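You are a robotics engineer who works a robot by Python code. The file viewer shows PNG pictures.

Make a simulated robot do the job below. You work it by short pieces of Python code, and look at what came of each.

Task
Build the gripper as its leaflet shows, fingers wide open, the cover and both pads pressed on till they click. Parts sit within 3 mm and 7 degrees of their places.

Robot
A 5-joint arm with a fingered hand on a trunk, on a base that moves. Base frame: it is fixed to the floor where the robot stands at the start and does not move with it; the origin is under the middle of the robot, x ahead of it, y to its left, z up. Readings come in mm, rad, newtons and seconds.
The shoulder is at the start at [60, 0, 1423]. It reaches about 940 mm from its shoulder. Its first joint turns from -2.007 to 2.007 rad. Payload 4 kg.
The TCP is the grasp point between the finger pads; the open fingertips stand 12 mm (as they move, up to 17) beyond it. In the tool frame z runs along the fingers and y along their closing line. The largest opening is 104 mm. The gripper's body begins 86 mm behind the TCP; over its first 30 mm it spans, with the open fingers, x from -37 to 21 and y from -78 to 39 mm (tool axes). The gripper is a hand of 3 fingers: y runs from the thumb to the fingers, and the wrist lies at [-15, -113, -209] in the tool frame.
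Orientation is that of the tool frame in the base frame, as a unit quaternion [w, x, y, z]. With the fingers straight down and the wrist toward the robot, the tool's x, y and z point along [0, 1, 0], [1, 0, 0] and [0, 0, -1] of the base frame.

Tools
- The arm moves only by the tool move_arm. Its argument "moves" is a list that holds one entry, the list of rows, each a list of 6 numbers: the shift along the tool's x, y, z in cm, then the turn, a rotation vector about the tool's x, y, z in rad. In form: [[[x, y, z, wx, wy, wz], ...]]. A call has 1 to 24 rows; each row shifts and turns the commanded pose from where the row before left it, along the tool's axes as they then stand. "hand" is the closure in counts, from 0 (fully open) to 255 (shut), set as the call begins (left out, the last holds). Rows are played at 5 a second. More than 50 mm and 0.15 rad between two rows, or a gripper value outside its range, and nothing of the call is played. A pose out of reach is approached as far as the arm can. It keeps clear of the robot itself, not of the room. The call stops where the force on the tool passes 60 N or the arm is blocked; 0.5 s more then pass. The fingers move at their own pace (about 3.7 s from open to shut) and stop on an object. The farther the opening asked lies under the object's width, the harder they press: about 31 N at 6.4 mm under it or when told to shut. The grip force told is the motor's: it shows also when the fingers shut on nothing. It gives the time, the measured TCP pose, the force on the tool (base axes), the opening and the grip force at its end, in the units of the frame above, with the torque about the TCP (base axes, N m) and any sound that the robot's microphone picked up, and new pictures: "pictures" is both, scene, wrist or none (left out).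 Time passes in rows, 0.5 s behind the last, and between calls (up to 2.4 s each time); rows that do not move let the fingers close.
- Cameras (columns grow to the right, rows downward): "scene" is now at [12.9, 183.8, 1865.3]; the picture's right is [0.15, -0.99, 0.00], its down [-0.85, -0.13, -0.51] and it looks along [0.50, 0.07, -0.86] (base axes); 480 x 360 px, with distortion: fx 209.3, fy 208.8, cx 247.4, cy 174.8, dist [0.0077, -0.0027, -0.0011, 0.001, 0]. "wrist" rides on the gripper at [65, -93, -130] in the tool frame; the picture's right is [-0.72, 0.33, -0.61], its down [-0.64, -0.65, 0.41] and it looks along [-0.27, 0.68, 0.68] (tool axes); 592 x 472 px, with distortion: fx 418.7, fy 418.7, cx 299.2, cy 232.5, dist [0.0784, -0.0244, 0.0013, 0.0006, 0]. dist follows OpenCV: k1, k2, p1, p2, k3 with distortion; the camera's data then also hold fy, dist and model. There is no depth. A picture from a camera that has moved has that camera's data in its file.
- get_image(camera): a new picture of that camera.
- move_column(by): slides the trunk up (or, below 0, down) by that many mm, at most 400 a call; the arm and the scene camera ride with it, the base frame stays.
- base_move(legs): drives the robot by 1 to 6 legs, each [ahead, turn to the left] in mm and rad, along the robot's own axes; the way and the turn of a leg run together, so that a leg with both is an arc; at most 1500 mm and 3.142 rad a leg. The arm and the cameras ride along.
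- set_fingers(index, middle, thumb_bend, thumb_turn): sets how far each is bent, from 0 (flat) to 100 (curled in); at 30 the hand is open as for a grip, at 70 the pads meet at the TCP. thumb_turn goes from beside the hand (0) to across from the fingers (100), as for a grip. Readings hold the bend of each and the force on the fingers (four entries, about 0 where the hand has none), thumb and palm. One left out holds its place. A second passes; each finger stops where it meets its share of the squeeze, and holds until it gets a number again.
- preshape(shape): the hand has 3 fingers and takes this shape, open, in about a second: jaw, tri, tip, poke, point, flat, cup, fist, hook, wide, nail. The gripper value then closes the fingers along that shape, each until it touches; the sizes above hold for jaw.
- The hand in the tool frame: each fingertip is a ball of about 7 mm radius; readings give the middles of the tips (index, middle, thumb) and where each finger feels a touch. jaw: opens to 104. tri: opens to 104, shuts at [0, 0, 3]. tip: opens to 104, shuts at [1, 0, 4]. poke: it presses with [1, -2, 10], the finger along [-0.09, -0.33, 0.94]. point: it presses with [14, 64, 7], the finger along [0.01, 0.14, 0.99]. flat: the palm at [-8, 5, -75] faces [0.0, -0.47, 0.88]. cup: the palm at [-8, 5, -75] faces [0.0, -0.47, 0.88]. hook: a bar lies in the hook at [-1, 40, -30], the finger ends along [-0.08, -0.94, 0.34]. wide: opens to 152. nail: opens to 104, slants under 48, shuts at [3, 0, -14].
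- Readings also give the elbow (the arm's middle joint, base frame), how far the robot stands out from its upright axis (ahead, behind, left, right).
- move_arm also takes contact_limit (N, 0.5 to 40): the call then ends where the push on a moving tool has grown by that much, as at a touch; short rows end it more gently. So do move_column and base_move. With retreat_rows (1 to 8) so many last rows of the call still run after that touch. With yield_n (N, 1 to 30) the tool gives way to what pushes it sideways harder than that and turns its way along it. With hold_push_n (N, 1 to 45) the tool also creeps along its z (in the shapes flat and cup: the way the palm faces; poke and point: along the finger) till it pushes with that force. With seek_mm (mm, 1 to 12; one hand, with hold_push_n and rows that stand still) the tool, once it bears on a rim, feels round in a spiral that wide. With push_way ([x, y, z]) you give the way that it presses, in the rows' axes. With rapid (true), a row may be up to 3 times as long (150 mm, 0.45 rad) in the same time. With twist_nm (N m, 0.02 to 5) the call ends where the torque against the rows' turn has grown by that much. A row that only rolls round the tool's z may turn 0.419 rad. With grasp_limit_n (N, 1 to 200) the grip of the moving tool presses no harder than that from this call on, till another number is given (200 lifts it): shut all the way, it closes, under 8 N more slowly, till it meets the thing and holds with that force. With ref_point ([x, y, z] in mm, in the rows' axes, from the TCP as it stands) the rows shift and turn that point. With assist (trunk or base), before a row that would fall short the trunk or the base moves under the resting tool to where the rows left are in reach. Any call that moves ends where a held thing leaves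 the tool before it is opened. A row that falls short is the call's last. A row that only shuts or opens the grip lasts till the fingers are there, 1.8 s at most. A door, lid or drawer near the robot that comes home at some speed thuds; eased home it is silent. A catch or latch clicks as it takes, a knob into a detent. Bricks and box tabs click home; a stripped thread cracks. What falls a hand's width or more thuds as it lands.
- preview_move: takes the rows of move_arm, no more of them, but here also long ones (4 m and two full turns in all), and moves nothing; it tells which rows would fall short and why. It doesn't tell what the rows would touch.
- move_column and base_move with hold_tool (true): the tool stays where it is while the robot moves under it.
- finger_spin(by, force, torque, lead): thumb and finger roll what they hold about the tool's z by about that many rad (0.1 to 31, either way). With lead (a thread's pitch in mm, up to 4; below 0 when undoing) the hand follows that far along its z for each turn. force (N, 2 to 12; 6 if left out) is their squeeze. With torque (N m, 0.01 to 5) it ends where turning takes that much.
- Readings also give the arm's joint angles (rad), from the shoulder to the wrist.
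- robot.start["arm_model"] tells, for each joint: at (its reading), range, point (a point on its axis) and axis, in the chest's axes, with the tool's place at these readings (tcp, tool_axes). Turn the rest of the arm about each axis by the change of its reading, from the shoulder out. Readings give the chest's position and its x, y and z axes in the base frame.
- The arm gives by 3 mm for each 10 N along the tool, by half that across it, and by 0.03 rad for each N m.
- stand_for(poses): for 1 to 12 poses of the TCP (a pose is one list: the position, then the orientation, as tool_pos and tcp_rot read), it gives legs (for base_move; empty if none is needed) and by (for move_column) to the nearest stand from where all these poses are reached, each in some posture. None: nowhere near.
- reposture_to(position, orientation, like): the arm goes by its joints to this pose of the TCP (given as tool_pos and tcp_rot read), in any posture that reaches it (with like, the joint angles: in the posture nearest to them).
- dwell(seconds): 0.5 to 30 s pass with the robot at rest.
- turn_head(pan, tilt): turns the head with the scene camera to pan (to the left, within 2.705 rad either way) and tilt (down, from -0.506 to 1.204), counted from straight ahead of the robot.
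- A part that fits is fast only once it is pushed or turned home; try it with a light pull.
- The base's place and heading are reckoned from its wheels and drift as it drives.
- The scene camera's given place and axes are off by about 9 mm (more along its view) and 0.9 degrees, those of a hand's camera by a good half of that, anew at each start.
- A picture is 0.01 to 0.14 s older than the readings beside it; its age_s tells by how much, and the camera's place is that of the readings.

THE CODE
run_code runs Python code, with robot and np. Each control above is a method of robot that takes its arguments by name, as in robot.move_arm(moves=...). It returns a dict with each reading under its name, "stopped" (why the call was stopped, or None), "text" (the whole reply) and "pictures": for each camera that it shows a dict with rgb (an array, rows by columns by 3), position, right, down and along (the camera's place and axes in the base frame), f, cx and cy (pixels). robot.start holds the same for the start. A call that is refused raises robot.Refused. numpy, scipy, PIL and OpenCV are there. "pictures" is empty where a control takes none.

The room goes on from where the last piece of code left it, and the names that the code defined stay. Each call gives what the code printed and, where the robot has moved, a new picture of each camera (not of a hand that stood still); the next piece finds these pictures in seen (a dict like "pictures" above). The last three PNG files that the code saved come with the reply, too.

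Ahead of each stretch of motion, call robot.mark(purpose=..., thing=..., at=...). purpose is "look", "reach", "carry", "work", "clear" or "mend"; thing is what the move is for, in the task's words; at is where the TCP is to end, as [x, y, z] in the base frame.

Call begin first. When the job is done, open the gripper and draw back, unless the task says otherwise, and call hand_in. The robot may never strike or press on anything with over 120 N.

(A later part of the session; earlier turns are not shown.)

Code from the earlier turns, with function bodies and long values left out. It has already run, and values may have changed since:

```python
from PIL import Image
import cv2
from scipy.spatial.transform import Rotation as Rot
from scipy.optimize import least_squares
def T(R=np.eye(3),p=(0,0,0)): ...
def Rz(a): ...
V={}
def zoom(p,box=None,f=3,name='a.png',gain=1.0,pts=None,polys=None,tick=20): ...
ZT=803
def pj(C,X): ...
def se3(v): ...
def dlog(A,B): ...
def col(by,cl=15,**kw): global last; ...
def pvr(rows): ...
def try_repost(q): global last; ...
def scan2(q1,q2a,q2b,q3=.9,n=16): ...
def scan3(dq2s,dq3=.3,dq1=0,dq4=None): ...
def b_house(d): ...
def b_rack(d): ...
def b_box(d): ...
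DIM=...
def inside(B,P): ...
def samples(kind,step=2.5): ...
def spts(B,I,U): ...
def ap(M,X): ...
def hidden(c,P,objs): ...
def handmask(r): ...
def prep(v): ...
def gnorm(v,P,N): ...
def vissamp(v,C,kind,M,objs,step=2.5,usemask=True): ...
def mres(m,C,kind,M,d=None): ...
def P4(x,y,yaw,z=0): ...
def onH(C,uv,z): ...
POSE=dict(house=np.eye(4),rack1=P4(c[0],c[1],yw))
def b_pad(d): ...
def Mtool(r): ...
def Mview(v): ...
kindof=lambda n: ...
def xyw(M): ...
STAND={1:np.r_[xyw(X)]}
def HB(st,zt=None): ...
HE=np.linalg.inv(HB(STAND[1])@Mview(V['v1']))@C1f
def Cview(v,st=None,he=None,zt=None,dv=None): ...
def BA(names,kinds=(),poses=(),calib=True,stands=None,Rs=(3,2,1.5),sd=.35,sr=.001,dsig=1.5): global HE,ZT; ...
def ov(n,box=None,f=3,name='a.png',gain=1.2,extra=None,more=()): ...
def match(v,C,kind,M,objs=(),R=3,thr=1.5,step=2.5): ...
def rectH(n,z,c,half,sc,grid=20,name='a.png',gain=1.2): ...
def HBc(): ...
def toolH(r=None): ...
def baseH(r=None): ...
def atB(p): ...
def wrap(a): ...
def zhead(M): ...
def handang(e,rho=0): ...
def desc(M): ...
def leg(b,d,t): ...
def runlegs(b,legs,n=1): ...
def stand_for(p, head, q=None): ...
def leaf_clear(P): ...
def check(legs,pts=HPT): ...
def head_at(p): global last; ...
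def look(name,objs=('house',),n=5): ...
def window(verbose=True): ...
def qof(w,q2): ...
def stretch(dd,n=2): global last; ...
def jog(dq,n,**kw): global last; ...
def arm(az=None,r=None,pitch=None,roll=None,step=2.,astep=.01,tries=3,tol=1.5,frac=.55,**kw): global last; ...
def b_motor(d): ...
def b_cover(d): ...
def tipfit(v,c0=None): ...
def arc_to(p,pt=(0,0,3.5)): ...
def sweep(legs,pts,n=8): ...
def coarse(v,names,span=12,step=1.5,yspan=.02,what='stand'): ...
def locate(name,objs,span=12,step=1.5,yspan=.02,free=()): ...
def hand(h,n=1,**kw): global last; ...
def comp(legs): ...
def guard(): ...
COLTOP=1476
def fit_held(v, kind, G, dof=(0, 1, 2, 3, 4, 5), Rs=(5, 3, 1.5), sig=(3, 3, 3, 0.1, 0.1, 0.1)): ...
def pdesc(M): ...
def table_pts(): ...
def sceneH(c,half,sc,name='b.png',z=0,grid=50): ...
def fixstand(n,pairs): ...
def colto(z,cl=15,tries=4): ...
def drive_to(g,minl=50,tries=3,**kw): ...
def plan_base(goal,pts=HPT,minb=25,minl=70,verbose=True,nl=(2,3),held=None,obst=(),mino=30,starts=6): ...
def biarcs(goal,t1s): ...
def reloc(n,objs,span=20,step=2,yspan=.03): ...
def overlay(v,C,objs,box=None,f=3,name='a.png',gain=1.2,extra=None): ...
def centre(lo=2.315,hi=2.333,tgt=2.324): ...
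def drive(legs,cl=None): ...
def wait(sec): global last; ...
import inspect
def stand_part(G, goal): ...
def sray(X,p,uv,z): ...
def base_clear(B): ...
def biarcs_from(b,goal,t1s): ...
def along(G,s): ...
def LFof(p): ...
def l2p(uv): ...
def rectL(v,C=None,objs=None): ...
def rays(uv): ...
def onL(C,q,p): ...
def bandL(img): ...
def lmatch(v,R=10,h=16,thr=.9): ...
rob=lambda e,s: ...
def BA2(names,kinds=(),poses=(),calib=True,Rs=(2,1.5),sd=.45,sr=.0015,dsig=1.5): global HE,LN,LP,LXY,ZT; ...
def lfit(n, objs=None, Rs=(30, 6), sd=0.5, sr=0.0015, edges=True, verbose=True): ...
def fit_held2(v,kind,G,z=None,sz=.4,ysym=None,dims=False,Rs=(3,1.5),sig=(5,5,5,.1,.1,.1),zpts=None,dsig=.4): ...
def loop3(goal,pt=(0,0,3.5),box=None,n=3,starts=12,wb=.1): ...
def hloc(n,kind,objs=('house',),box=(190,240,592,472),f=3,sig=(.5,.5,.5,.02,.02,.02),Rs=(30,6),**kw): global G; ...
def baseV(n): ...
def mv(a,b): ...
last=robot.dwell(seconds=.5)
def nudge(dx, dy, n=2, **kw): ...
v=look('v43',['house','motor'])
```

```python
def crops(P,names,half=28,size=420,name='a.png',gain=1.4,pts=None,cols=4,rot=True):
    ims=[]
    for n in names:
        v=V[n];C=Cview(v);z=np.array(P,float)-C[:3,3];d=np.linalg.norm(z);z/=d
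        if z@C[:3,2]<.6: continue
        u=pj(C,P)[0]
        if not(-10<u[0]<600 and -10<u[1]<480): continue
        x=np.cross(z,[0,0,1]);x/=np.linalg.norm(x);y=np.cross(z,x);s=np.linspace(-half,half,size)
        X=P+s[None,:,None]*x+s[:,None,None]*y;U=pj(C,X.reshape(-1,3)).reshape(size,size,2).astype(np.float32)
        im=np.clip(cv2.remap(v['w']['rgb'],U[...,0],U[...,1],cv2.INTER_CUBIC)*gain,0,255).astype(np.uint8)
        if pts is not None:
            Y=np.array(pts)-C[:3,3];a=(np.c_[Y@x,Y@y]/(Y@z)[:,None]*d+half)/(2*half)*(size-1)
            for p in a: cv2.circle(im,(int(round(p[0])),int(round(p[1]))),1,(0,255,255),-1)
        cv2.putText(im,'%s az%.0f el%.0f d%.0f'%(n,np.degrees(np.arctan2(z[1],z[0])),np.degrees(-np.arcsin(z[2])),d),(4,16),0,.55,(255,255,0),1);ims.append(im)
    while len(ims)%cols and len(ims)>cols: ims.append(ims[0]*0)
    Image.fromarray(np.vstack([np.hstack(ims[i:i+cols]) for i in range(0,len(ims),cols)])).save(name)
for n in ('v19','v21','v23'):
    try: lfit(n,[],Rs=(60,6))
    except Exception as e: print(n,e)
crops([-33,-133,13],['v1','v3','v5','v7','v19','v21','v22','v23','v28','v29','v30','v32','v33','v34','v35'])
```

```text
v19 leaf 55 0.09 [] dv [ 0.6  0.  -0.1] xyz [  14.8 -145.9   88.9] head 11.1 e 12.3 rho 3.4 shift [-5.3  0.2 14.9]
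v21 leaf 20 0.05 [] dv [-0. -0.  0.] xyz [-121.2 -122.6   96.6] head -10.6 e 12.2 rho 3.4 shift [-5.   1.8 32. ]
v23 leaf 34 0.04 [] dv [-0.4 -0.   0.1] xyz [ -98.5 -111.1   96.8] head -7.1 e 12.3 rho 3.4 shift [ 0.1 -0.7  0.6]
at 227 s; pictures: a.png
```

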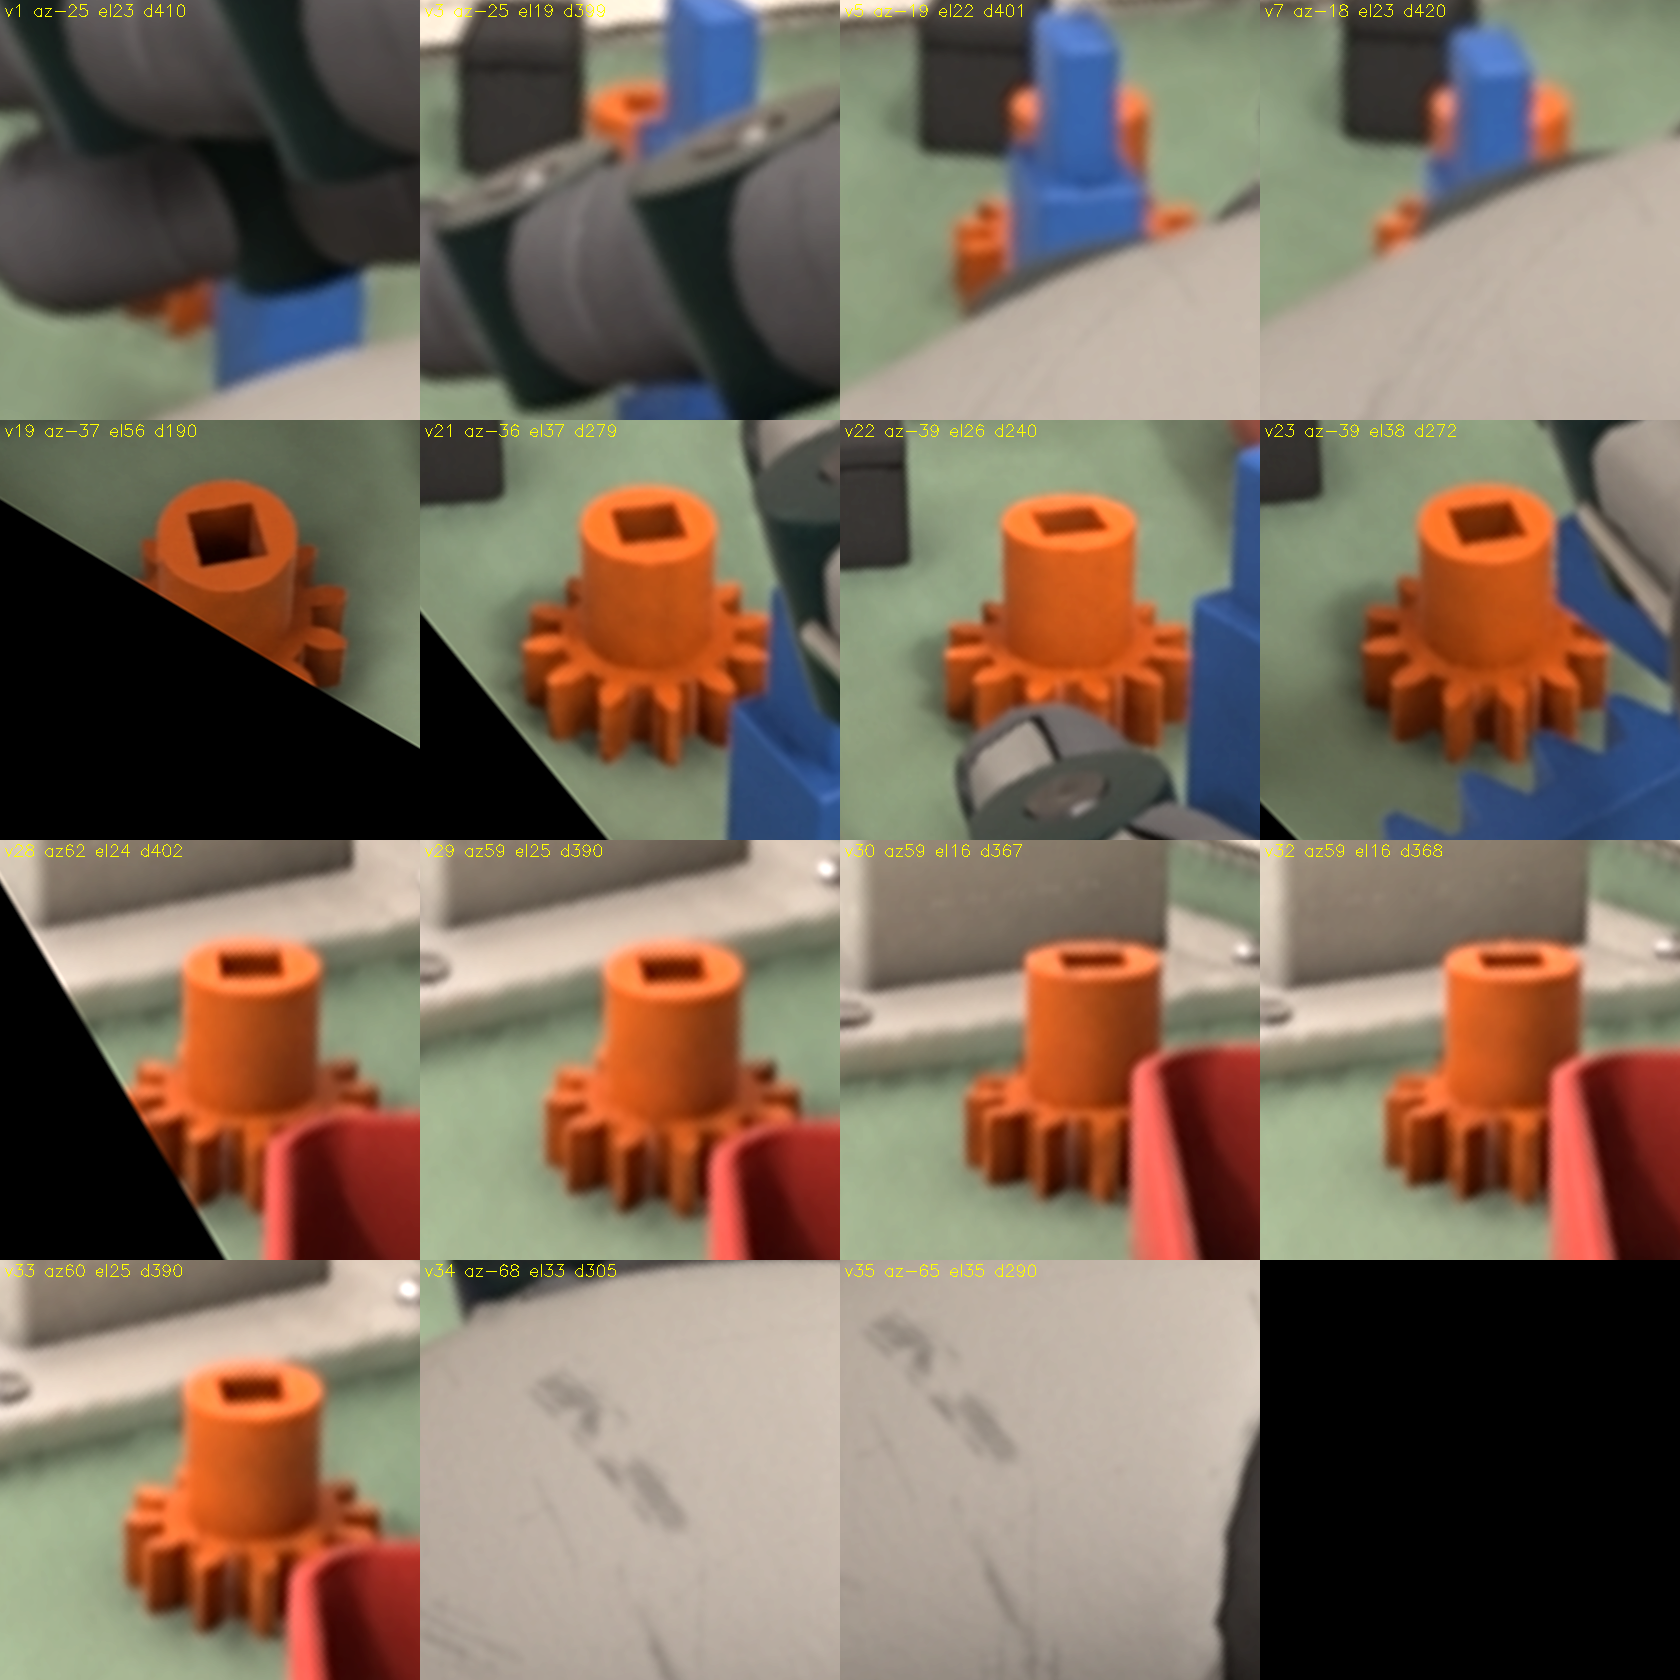

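```python
from scipy.ndimage import gaussian_filter1d
PD=np.array([8.8,27.5,4.2,16.8,8.5,np.radians(15)]) # hub r, height, half square, tip r, gear h, tooth phase
def pin_curves(d,c):
    # points and tangents in the pinion's frame; c: camera in that frame (fixed while fitting)
    r,H,s,Rt,gh,ph=d;P=[];Tn=[];K=[]
    a=np.arange(0,2*np.pi,.1);P.append(np.c_[r*np.cos(a),r*np.sin(a),0*a+H]);Tn.append(np.c_[-np.sin(a),np.cos(a),0*a]);K+=[0]*len(a)
    t=np.linspace(-.75,.75,8)
    for k in range(4):
        R=Rz(k*np.pi/2);P.append(np.c_[0*t+s,t*s,0*t+H]@R.T);Tn.append(np.tile(R[:,1],(len(t),1)));K+=[1]*len(t)
    az=np.arctan2(c[1],c[0]);da=np.arccos(8.8/np.hypot(c[0],c[1]));t=np.linspace(.45,.95,10)
    for sg in (1,-1):
        b=az+sg*da;P.append(np.c_[0*t+r*np.cos(b),0*t+r*np.sin(b),gh+(H-gh)*t]);Tn.append(np.tile([0,0,1.],(len(t),1)));K+=[2]*len(t)
    t=np.linspace(.1,.9,6)
    for k in range(12):
        b=ph+k*np.pi/6
        if np.cos(PD[5]+k*np.pi/6-az)>-.15: P.append(np.c_[0*t+Rt*np.cos(b),0*t+Rt*np.sin(b),gh*t]);Tn.append(np.tile([0,0,1.],(len(t),1)));K+=[3]*len(t)
    return np.vstack(P),np.vstack(Tn),np.array(K)
def cmatch(v,C,P,Tn,R,thr=1.5,usemask=True):
    prep(v);u=pj(C,P);t=pj(C,P+.3*Tn)-u;t/=np.linalg.norm(t,axis=1)[:,None];N=np.c_[-t[:,1],t[:,0]];ss=np.arange(-R,R+.01,.125)
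    Gm=gaussian_filter1d(gnorm(v,u[:,None,:]+ss[None,:,None]*N[:,None,:],N[:,None,:]),3,axis=1);j=(Gm*np.exp(-(ss/R/1.5)**2/2)).argmax(1);ar=np.arange(len(j))
    for _ in range(6): jj=np.clip(j,1,len(ss)-2);j=np.clip(j+np.where(Gm[ar,jj+1]>Gm[ar,jj],1,np.where(Gm[ar,jj-1]>Gm[ar,jj],-1,0)),0,len(ss)-1)
    g=Gm[ar,j];ui=np.clip(u,0,[591,471]).astype(int);k=(g>thr)&(j>0)&(j<len(ss)-1)&(u.min(1)>3)&(u[:,0]<588)&(u[:,1]<468)
    if usemask: k&=v['m'][ui[:,1],ui[:,0]]==0
    return k,u+ss[j][:,None]*N,N,np.clip(g/6,.3,1)
def pin_fit(VC,M0,dof,sig,dims=(),Rs=(4,2,1.2),kinds=(0,1,2),extra=None,usemask=True):
    # VC: list of (view, camera pose) in the frame of M0
    global PD
    dof=list(dof);dims=list(dims);x=np.zeros(len(dof)+len(dims));D0=PD.copy()
    def un(p):
        y=np.zeros(6);y[dof]=p[:len(dof)];d=D0.copy();d[dims]+=p[len(dof):];return M0@T(p=(0,0,20))@se3(y)@T(p=(0,0,-20)),d
    for R in Rs:
        M,d=un(x);ms=[]
        for v,C in VC:
            c=(np.linalg.inv(M)@C)[:3,3];P,Tn,K=pin_curves(d,c);k,u,N,w=cmatch(v,C,ap(M,P),Tn@M[:3,:3].T,R,usemask=usemask);k&=np.isin(K,kinds);ms.append((C,c,k,u,N,w))
        def e(p):
            M,d=un(p);return np.concatenate([(((pj(C,ap(M,pin_curves(d,c)[0]))-u)*N).sum(1)*w)[k] for C,c,k,u,N,w in ms])
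        o=least_squares(lambda p:np.r_[rob(e(p),.3)*.5,p/np.r_[sig,[1.5]*len(dims)],extra(un(p)[0]) if extra else []],x,x_scale='jac');x=o.x
    M,PD=un(x);print('pin fit',x.round(3),'+-',np.sqrt(np.diag(np.linalg.inv(o.jac.T@o.jac))).round(3),len(e(x)),np.median(abs(e(x))).round(2));return M
PIN=P4(-30.5,-137.5,np.radians(-27))
ns=['v21','v22','v23','v29','v32','v33']
PIN=pin_fit([(V[n],Cview(V[n])) for n in ns],PIN,(0,1,5),(5,5,.2),dims=(0,1,2));print(pdesc(PIN),PD)
a=PD[5]+np.arange(12)*np.pi/6
def pin_pts(M):
    P,_,K=pin_curves(PD,np.array([100,0,0.]));a=PD[5]+np.arange(12)*np.pi/6
    return ap(M,np.r_[P[K<2],np.c_[PD[3]*np.cos(a),PD[3]*np.sin(a),0*a],np.c_[PD[3]*np.cos(a),PD[3]*np.sin(a),0*a+PD[4]]])
crops(PIN[:3,3]+[0,0,13],ns,size=560,cols=3,pts=pin_pts(PIN),half=22)
```

```text
pin fit [ 1.109 -0.681  0.152  0.19  -1.418 -0.147] +- [0.048 0.05  0.034 0.039 0.043 0.068] 453 0.22
xyz [ -29.8 -138.6    0. ] tilt(x,y) [0. 0.] yaw -18.3 [ 8.99  26.082  4.053 16.8    8.5    0.262]
at 227 s; pictures: a.png
```

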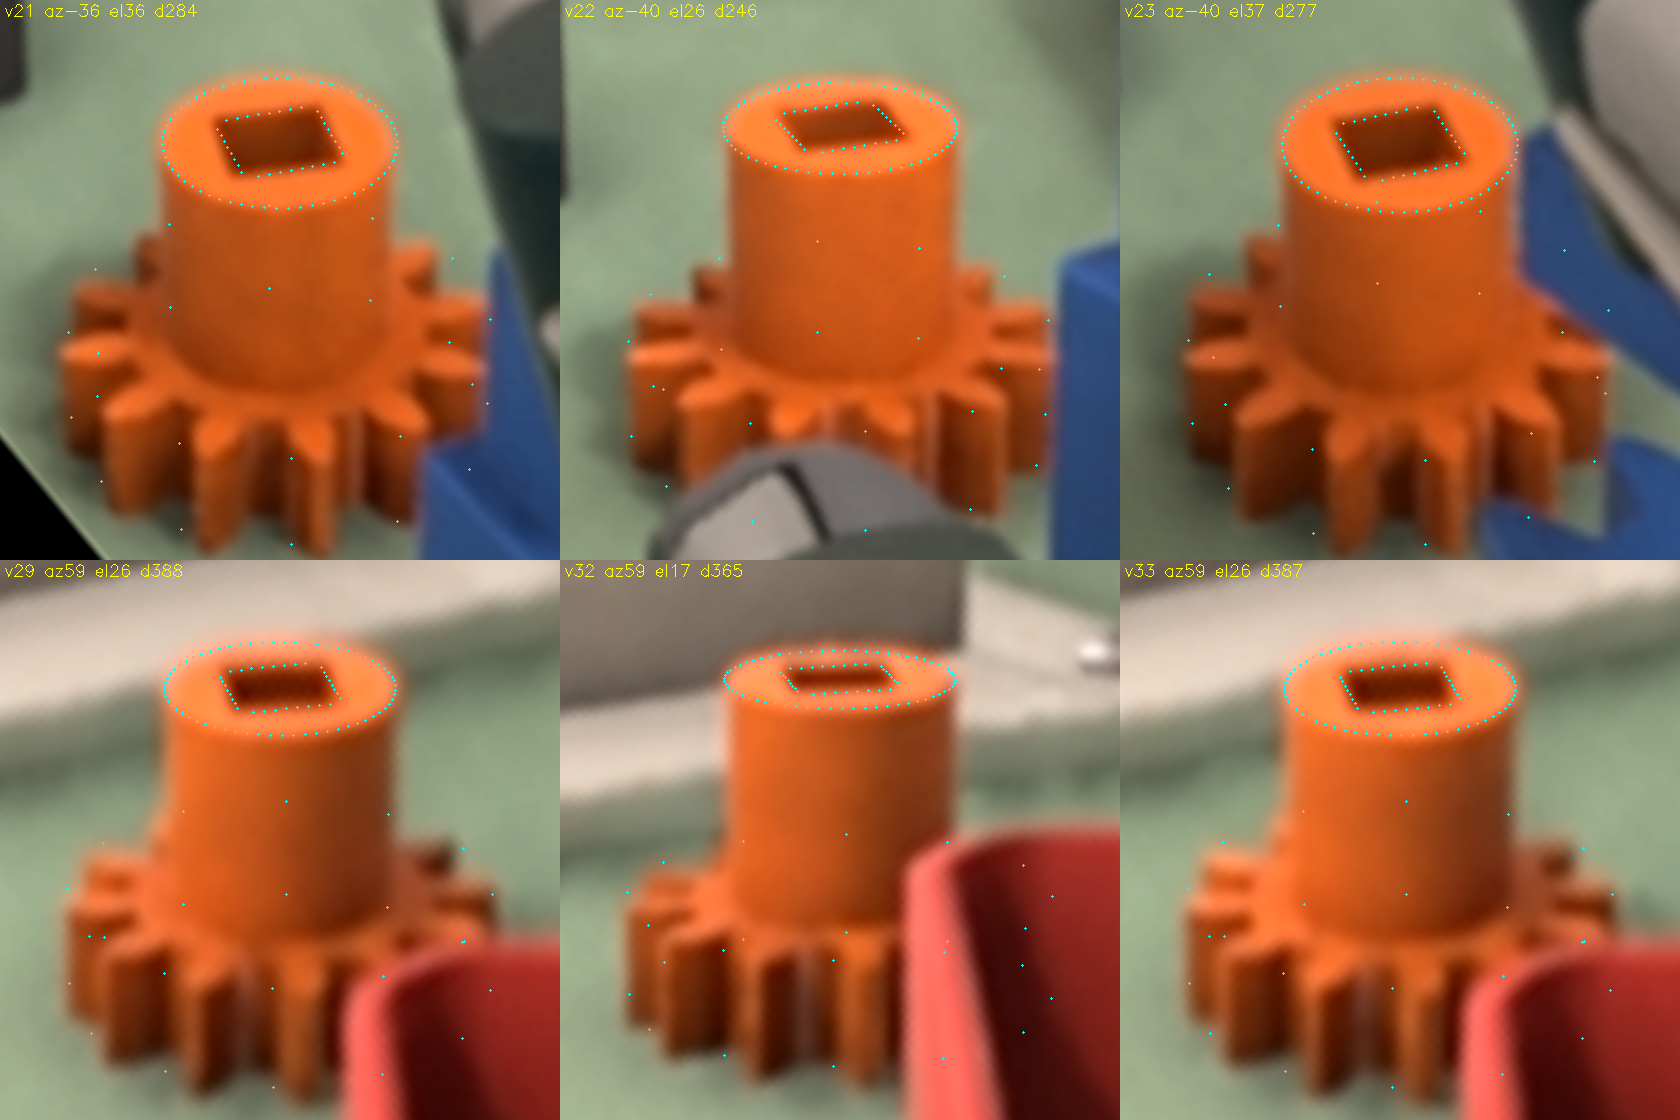

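```python
PD[3:]=[17,9,0];PD[2]=4.2;PIN=P4(*PIN[:2,3],np.radians(-25.5))
crops(PIN[:3,3]+[0,0,13],['v19','v21','v22','v23','v32','v33'],size=560,cols=3,pts=pin_pts(PIN),half=22)
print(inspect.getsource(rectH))
rectH('v29',26,(-30,-210),130,3,20,'b.png')
```

```text
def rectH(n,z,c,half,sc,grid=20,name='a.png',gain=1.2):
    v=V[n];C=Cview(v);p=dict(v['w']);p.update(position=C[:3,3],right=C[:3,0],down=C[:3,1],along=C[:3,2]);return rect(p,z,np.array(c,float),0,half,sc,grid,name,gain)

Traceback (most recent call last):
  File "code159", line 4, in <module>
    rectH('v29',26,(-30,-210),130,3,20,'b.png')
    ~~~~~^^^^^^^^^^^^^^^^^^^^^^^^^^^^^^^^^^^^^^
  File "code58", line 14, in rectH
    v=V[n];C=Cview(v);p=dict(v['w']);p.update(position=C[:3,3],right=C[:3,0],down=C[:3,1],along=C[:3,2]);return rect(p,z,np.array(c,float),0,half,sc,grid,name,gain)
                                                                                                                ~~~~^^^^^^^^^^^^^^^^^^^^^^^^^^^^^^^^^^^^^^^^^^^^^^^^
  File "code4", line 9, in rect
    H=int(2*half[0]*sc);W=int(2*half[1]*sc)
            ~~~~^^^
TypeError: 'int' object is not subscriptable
at 227 s; pictures: a.png
```

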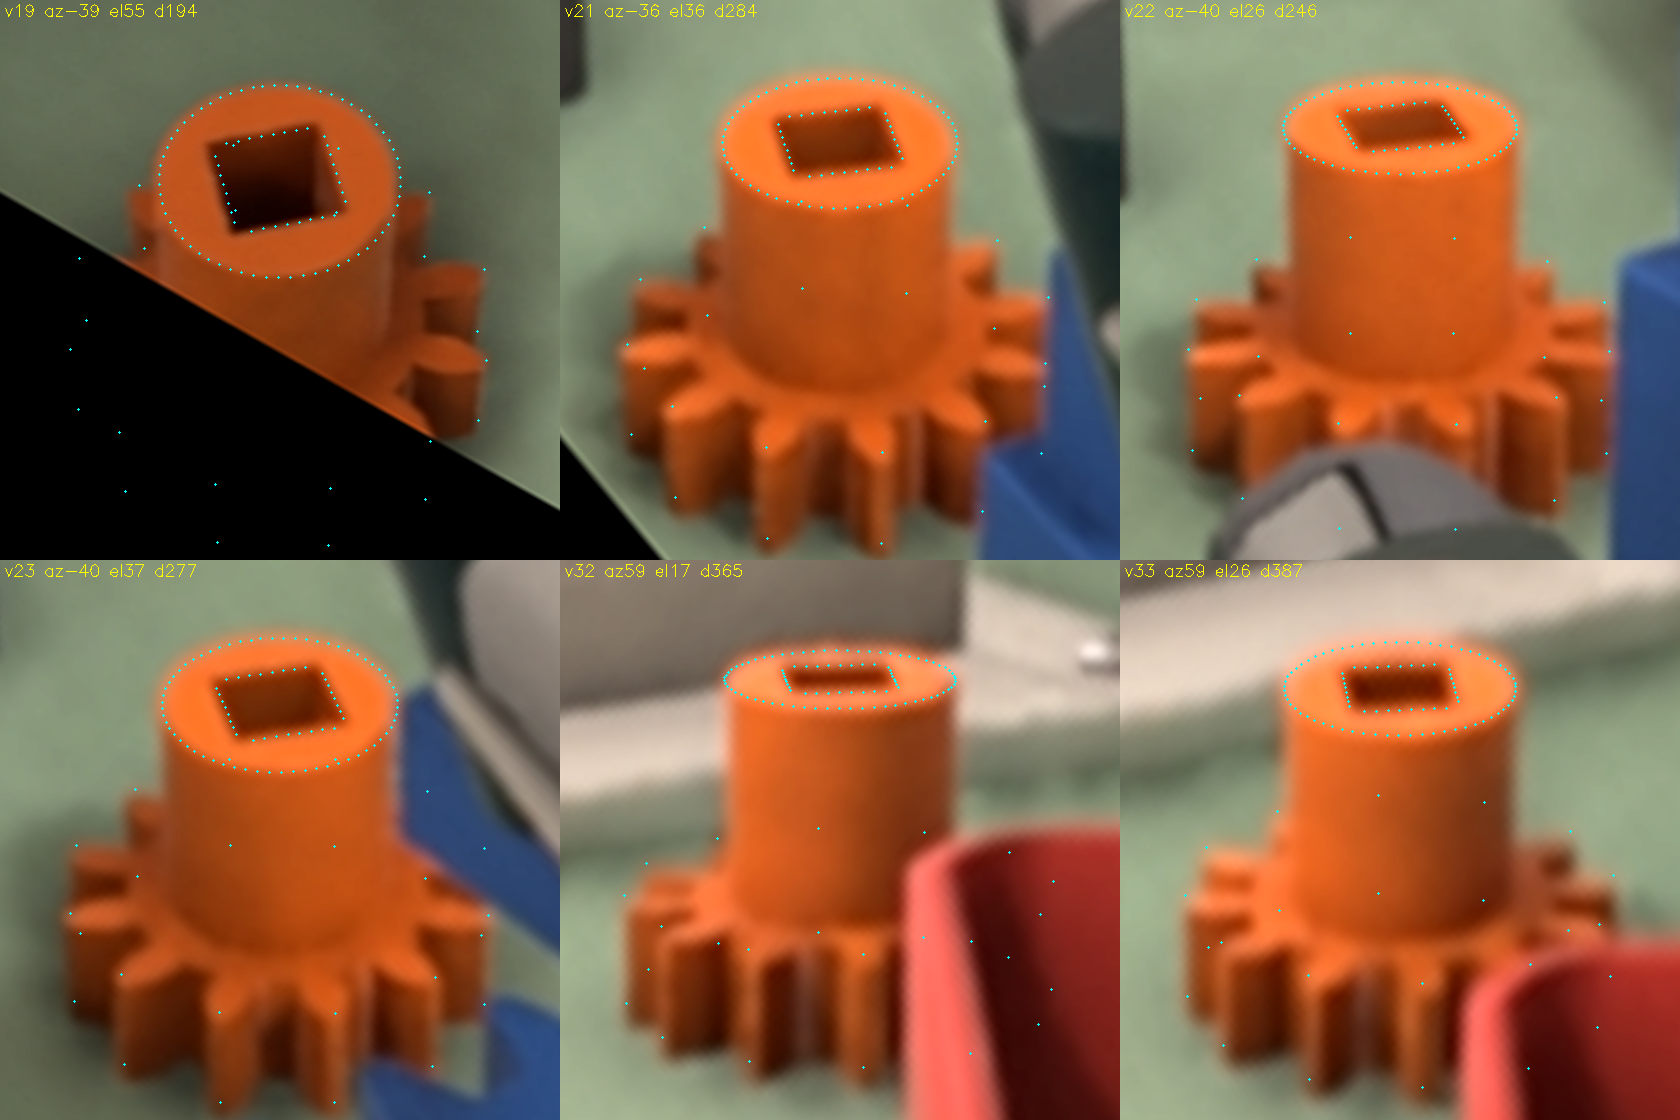

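```python
TZ=-.9;PIN[2,3]=TZ;PD[1]=27.
d_=HE[:3,3]*.023;ZT+=(toolH()[:3,:3]@d_)[2]
old={n:Cview(v) for n,v in V.items() if 'st' in v and n not in('v8','v9')}
HE[:3,3]+=d_
done=set()
for n in list(old)[::-1]:
    v=V[n];k=v['st']
    if k not in done:
        STAND[k]=least_squares(lambda s:dlog(old[n],Cview(v,s))[[0,1,5]],STAND[k]).x;done.add(k)
    X=np.linalg.inv(HB(STAND[k])@Mview(v))@old[n]@np.linalg.inv(HE);v['dv']=np.r_[X[:3,3],Rot.from_matrix(X[:3,:3]).as_rotvec()]
print(max(abs(dlog(old[n],Cview(V[n]))).max() for n in old),desc(toolH()),ZT)
DIM['motor'][[2,5]]+=.9;POSE['motor']=P4(0,-10,0,6.2)
DIM['rack'][[2,5,9]]+=.9;DIM['pad'][[2,5]]+=.9
for k in ('rack1','rack2','pad1'): POSE[k][2,3]=TZ
rectH('v29',26,(-30,-210),(110,130),3,20,'a.png');rectH('v32',26,(-30,-210),(110,130),3,20,'b.png');rectH('v42',26,(-30,-210),(110,130),3,20,'c.png')
```

```text
3.718764989106202e-13 xyz [-5.  -9.1 97.8] head -2.1 e 12.3 rho 3.2 801.2708960418951
at 227 s; pictures: a.png, b.png, c.png
```

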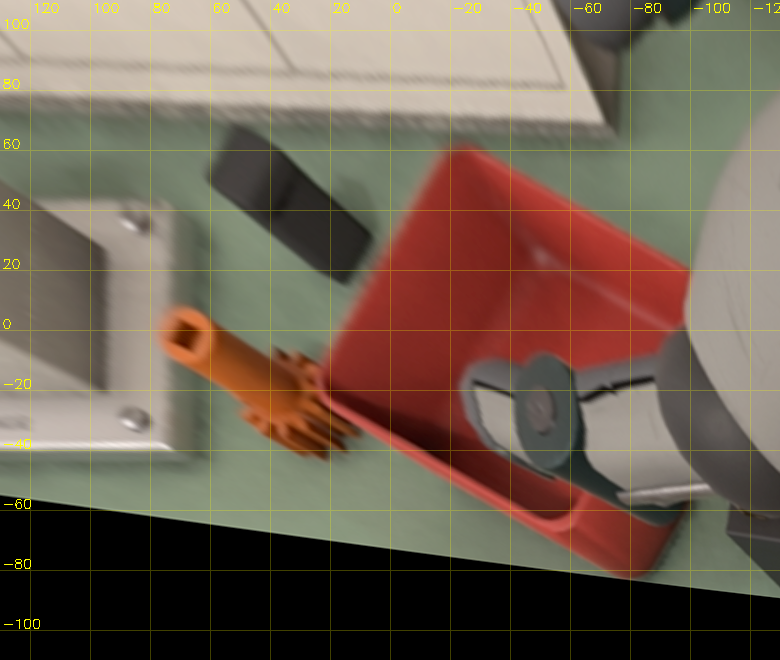

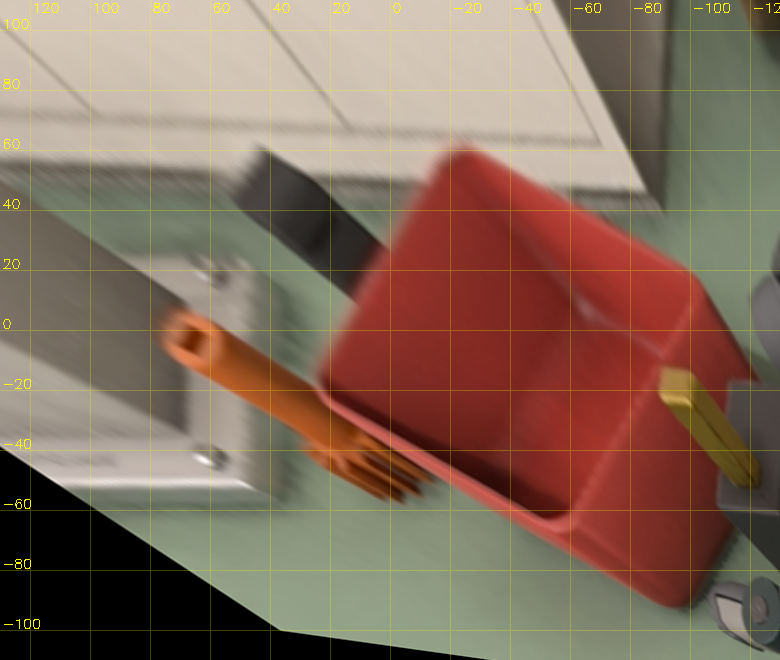

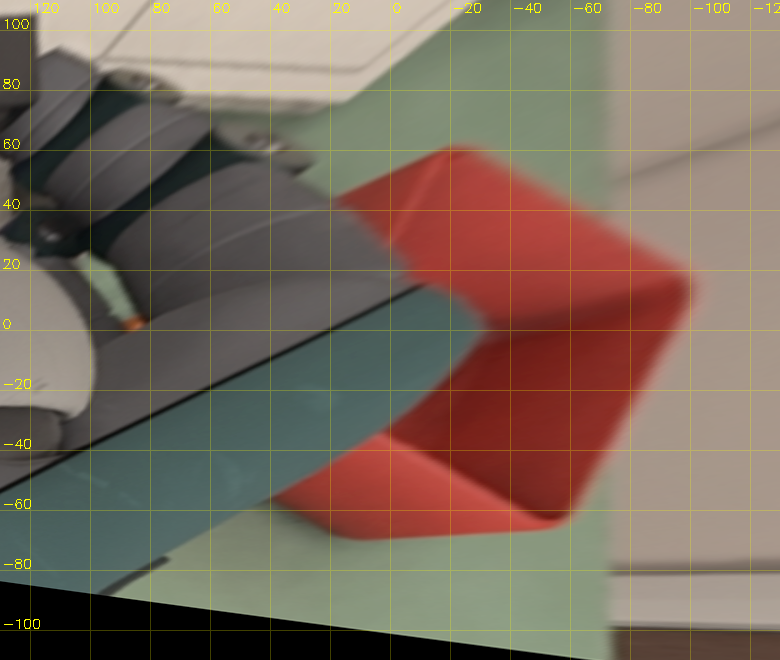

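```python
PC=np.array([0.3,-3,3.7])
def stand_pt(p,head,pt=PC):
    M=np.linalg.inv(P4(*baseH()))@toolH();h=head-zhead(M);return np.r_[np.array(p[:2])-(Rz(h)@ap(M,pt)[0])[:2],wrap(h)]
print(arc_to(PIN[:2,3],PC))
for hd in (-8,-6,-4):
    st=stand_pt(PIN[:2,3],np.radians(hd));print(hd,baseH(),st)
    for L in biarcs(st,np.arange(-.3,.3,.1)):
        S=sweep(L,PC[None],8)[:,0]
        print('  ',L.round(3).tolist(),np.round(check(L)),S.min(0).round(0),S.max(0).round(0))
```

```text
arc [182.308   0.075] final head 2.1672975608246285
[array([182.308,   0.075])]
-8 [-512.322  439.12    -1.947] [-492.716  356.699   -2.049]
   [[1203.455, -0.3], [-1140.871, 0.198]] [-304.  128.] [ -758. -1174.    97.] [-1. -6. 97.]
   [[1142.417, -0.2], [-1078.091, 0.098]] [-269.  128.] [ -623. -1113.    97.] [-1. -6. 97.]
   [[1079.68, -0.1], [-1013.617, -0.002]] [-191.  128.] [ -494. -1038.    97.] [-1. -6. 97.]
   [[1015.249, 0.0], [-947.451, -0.102]] [-108.  128.] [-374. -950.   97.] [-1. -6. 97.]
   [[949.125, 0.1], [-879.591, -0.202]] [-26. 128.] [-263. -852.   97.] [-1. -6. 97.]
   [[881.308, 0.2], [-810.032, -0.302]] [ 17. 128.] [-163. -742.   97.] [-1. -6. 97.]
-6 [-512.322  439.12    -1.947] [-509.72   340.242   -2.015]
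   [[1625.653, -0.3], [-1539.708, 0.232]] [-326.  128.] [ -969. -1538.    97.] [-1. -6. 97.]
   [[1498.164, -0.2], [-1410.818, 0.132]] [-326.  128.] [ -785. -1428.    97.] [-1. -6. 97.]
   [[1368.604, -0.1], [-1279.863, 0.032]] [-326.  128.] [ -614. -1301.    97.] [-1. -6. 97.]
   [[1236.98, 0.0], [-1146.845, -0.068]] [-223.  128.] [ -456. -1157.    97.] [-1. -6. 97.]
   [[1103.295, 0.1], [-1011.765, -0.168]] [-121.  128.] [-313. -998.   97.] [-1. -6. 97.]
   [[967.545, 0.2], [-874.617, -0.268]] [ -4. 128.] [-186. -825.   97.] [-1. -6. 97.]
-4 [-512.322  439.12    -1.947] [-526.139  323.202   -1.98 ]
   [[2949.108, -0.3], [-2839.709, 0.267]] [-1258.   128.] [-1631. -2678.    97.] [-1. -6. 97.]
   [[2613.315, -0.2], [-2502.858, 0.167]] [-1036.   128.] [-1296. -2418.    97.] [-1. -6. 97.]
   [[2274.288, -0.1], [-2162.776, 0.067]] [-787.  128.] [ -988. -2125.    97.] [-1. -6. 97.]
   [[1932.037, 0.0], [-1819.473, -0.033]] [-514.  128.] [ -711. -1803.    97.] [-1. -6. 97.]
   [[1586.566, 0.1], [-1472.948, -0.133]] [-276.  128.] [ -467. -1455.    97.] [-1. -6. 97.]
   [[1237.87, 0.2], [-1123.198, -0.233]] [-105.  128.] [ -260. -1085.    97.] [-1. -6. 97.]
at 227 s; pictures: none, as the robot has not moved
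```

```python
def onT(uv,x):
    d=HE[:3,:3]@rays([uv])[0];return HE[:3,3]+d*(x-HE[0,3])/d[0]
zoom(V['v42']['w'],(260,140,440,290),6,'a.png',1.6,tick=10)
for uv in ((316,236),(350,196)):
    print([onT(uv,x).round(0).tolist() for x in (9,12,15)])
```

```text
[[9.0, 22.0, -20.0], [12.0, 15.0, -26.0], [15.0, 8.0, -32.0]]
[[9.0, 38.0, -34.0], [12.0, 31.0, -39.0], [15.0, 23.0, -45.0]]
at 227 s; pictures: a.png
```

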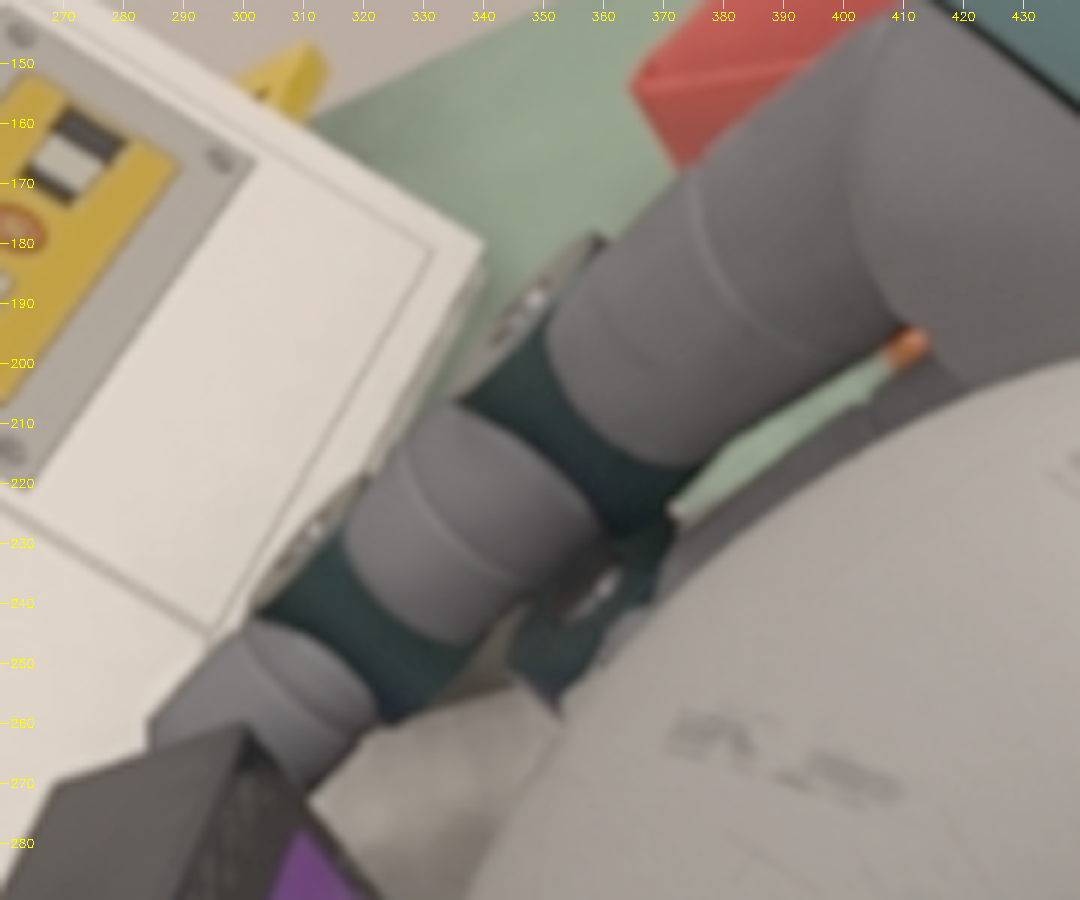

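```python
robot.mark(purpose='reach',thing='pinion',at=atB([-33.5,-141.5,21]))
hand(185,1)
L=arc_to(PIN[:2,3]+[-4,0],PC);print(check(L),sweep(L,PC[None],4)[:,0].round(0))
drive(L)
v=look('v44',[]);lfit('v44',Rs=(50,6));print(arc_to(PIN[:2,3],PC))
overlay(v,Cview(v),[('house',POSE['house'])],None,2,'a.png',1.2,extra=pin_pts(PIN))
```

```text
t 228.4 tcp [489.3, 299.6, 898.6] q [-1.246  2.321  0.33  -0.944  1.395] col 1476.3 F [-0.1, 0.3, 0.1] w 28.7 0.0 ['mean force: [0.21, -0.06, 0.29]']
   [[-0.9, 20.0, 3.7], [-8.9, -4.0, -46.8], [0.7, -22.4, 2.4]] [0.0, 0.0, 0.0, 0.0, 0.1, 0.0]
arc [175.343   0.062] final head 1.432383288531392
(np.float64(41.113695534776355), np.float64(128.34852210752362)) [[  -1.   -6.   97.]
 [ -10.  -39.   97.]
 [ -19.  -72.   97.]
 [ -26. -105.   97.]
 [ -34. -139.   97.]]
t 230.5 tcp [519.4, 167.9, 898.9] q [-1.246  2.328  0.316 -0.937  1.395] col 1475.7 F [-0.1, 0.2, 0.5] w 28.4 0.1 []
  base want [-571.63   274.141   -1.885] odom [-570.535  276.226   -1.886] xyz [ -35.9 -140.2   97.2] head 1.4 e 12.3 rho 3.3
v44 leaf 48 0.06 [] dv [ 0.3  0.  -0.1] xyz [ -37.9 -141.8   97.4] head 1.3 e 12.3 rho 3.3 shift [-2.  -1.6 -0.7]
arc [10.37   0.018] final head 2.3742660236381656
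[array([10.37 ,  0.018])]
at 230 s; pictures: scene, wrist, a.png
```

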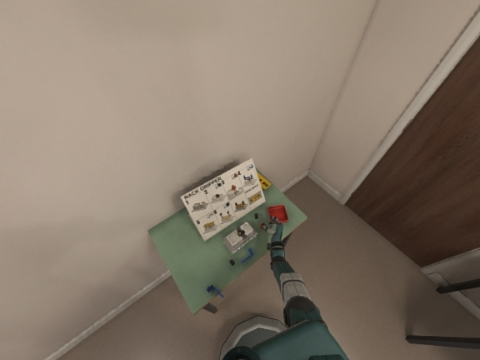

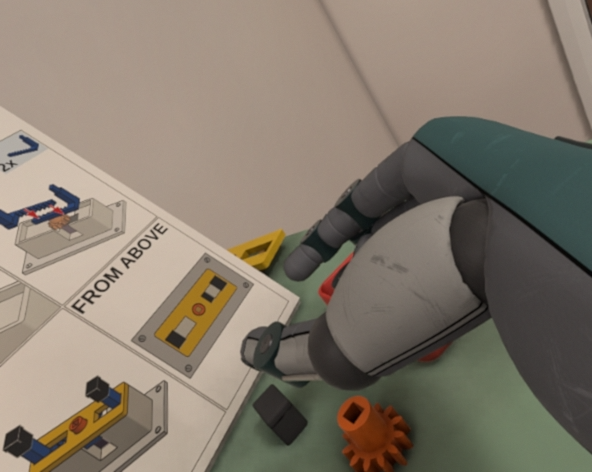

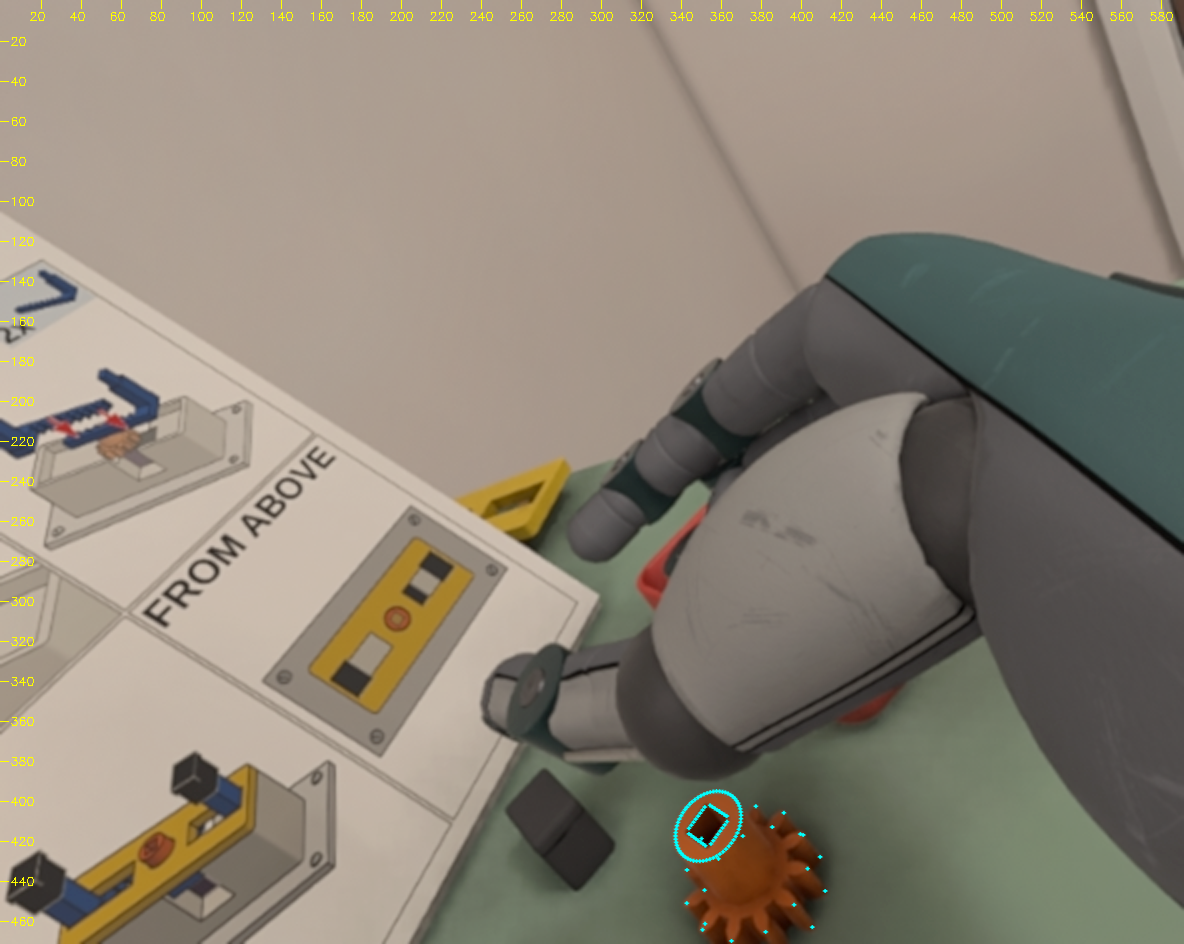

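```python
PC=np.array([0.3,-1.8,3.3])
drive(arc_to(PIN[:2,3],PC),4)
col(-60,3)
def tipsH(): return ap(toolH(),np.array(last['fingertips']))
v=look('v45',[]);lfit('v45');print(ap(toolH()@se3(v['dv']),PC)-PIN[:3,3],arc_to(PIN[:2,3],PC));mv('v44','v45')
overlay(v,Cview(v),[('house',POSE['house'])],(190,200,592,472),3,'a.png',1.2,extra=pin_pts(PIN))
```

```text
arc [9.002 0.018] final head 2.3641455829303664
t 231.4 tcp [523.1, 171.5, 898.5] q [-1.246  2.328  0.316 -0.937  1.395] col 1476.0 F [0.1, 1.0, 0.5] w 28.4 0.1 []
  base want [-574.902  266.424   -1.869] odom [-571.854  269.371   -1.869] xyz [ -33.4 -140.4   97.5] head 2.4 e 12.3 rho 3.3
t 235.7 tcp [523.9, 171.0, 838.6] q [-1.246  2.328  0.318 -0.937  1.395] col 1415.5 F [0.0, -0.3, 0.2] w 28.4 0.1 []
v45 leaf 29 0.08 [] dv [ 1.5  0.1 -0.3] xyz [ -32.7 -140.4   37.5] head 2.3 e 12.3 rho 3.2 shift [ 1.8 -0.2 -0.4]
arc [-0.493 -0.001] final head 2.232655708183199
[[ 0.288  0.1   37.924]] [array([-0.493, -0.001])]
real [ 4.5  3.9 17. ] odom [ 5.2  2.1 17.4] cmd [[9.0, 18.3]]
at 236 s; pictures: scene, wrist, a.png
```

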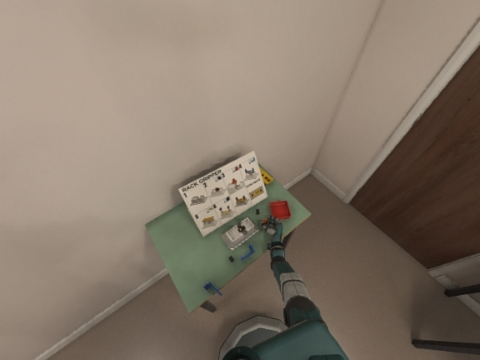

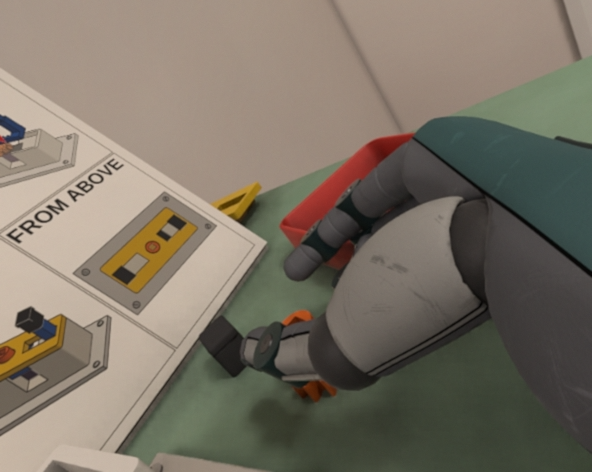

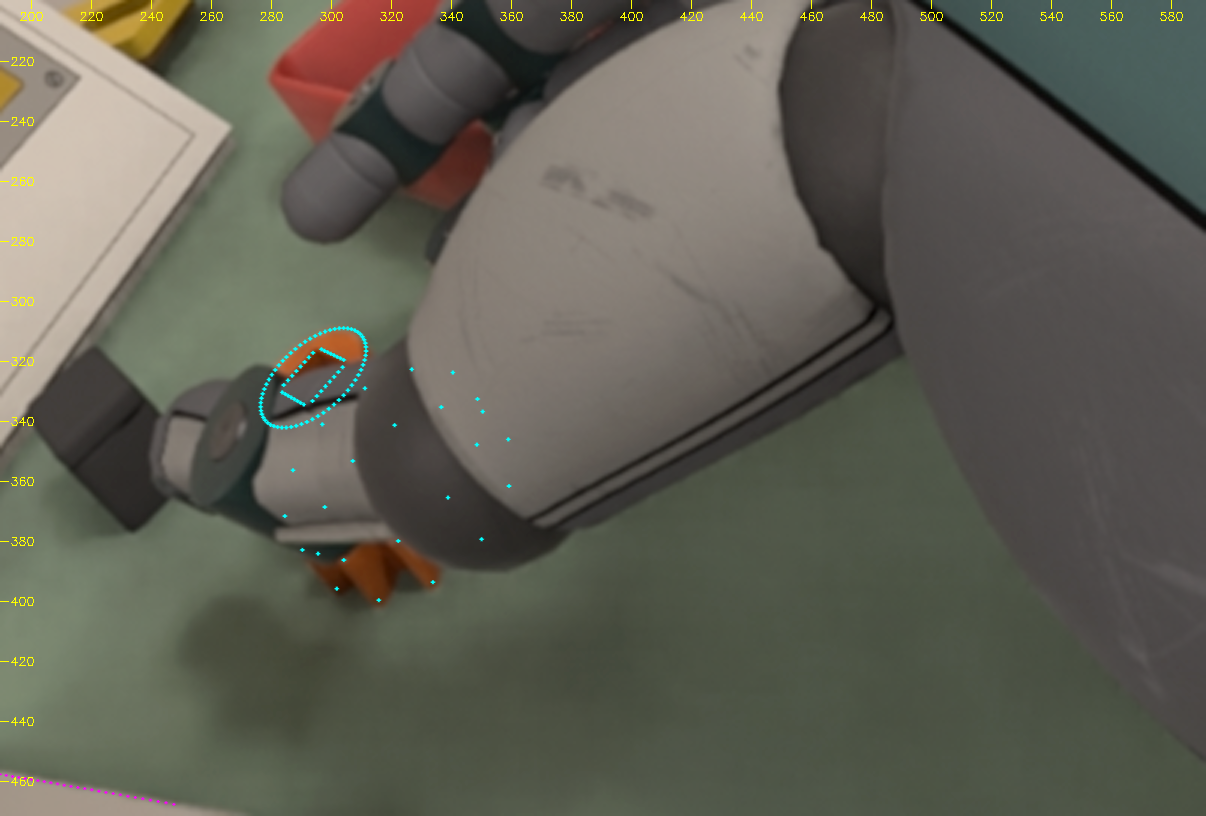

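```python
col(-17.5,2.5)
v=look('v46',[]);lfit('v46');print(ap(toolH()@se3(v['dv']),np.array(last['fingertips']))-PIN[:3,3],last['finger forces'])
overlay(v,Cview(v),[('house',POSE['house'])],(190,200,592,472),3,'a.png',1.2,extra=pin_pts(PIN))
```

```text
t 237.3 tcp [522.8, 170.4, 820.8] q [-1.246  2.327  0.318 -0.937  1.395] col 1397.7 F [-0.7, 0.7, -0.4] w 28.4 0.1 []
v46 leaf 21 0.06 [] dv [ 0.6  0.  -0.1] xyz [ -32.8 -140.5   19.5] head 2.3 e 12.3 rho 3.2 shift [-0.3  1.3  0.4]
[[  1.839 -22.787  20.495]
 [-50.715   0.206  21.46 ]
 [ -0.025  20.123  18.405]] [0.0, 0.0, 0.1, 0.1, 0.0, 0.0]
at 237 s; pictures: scene, wrist, a.png
```

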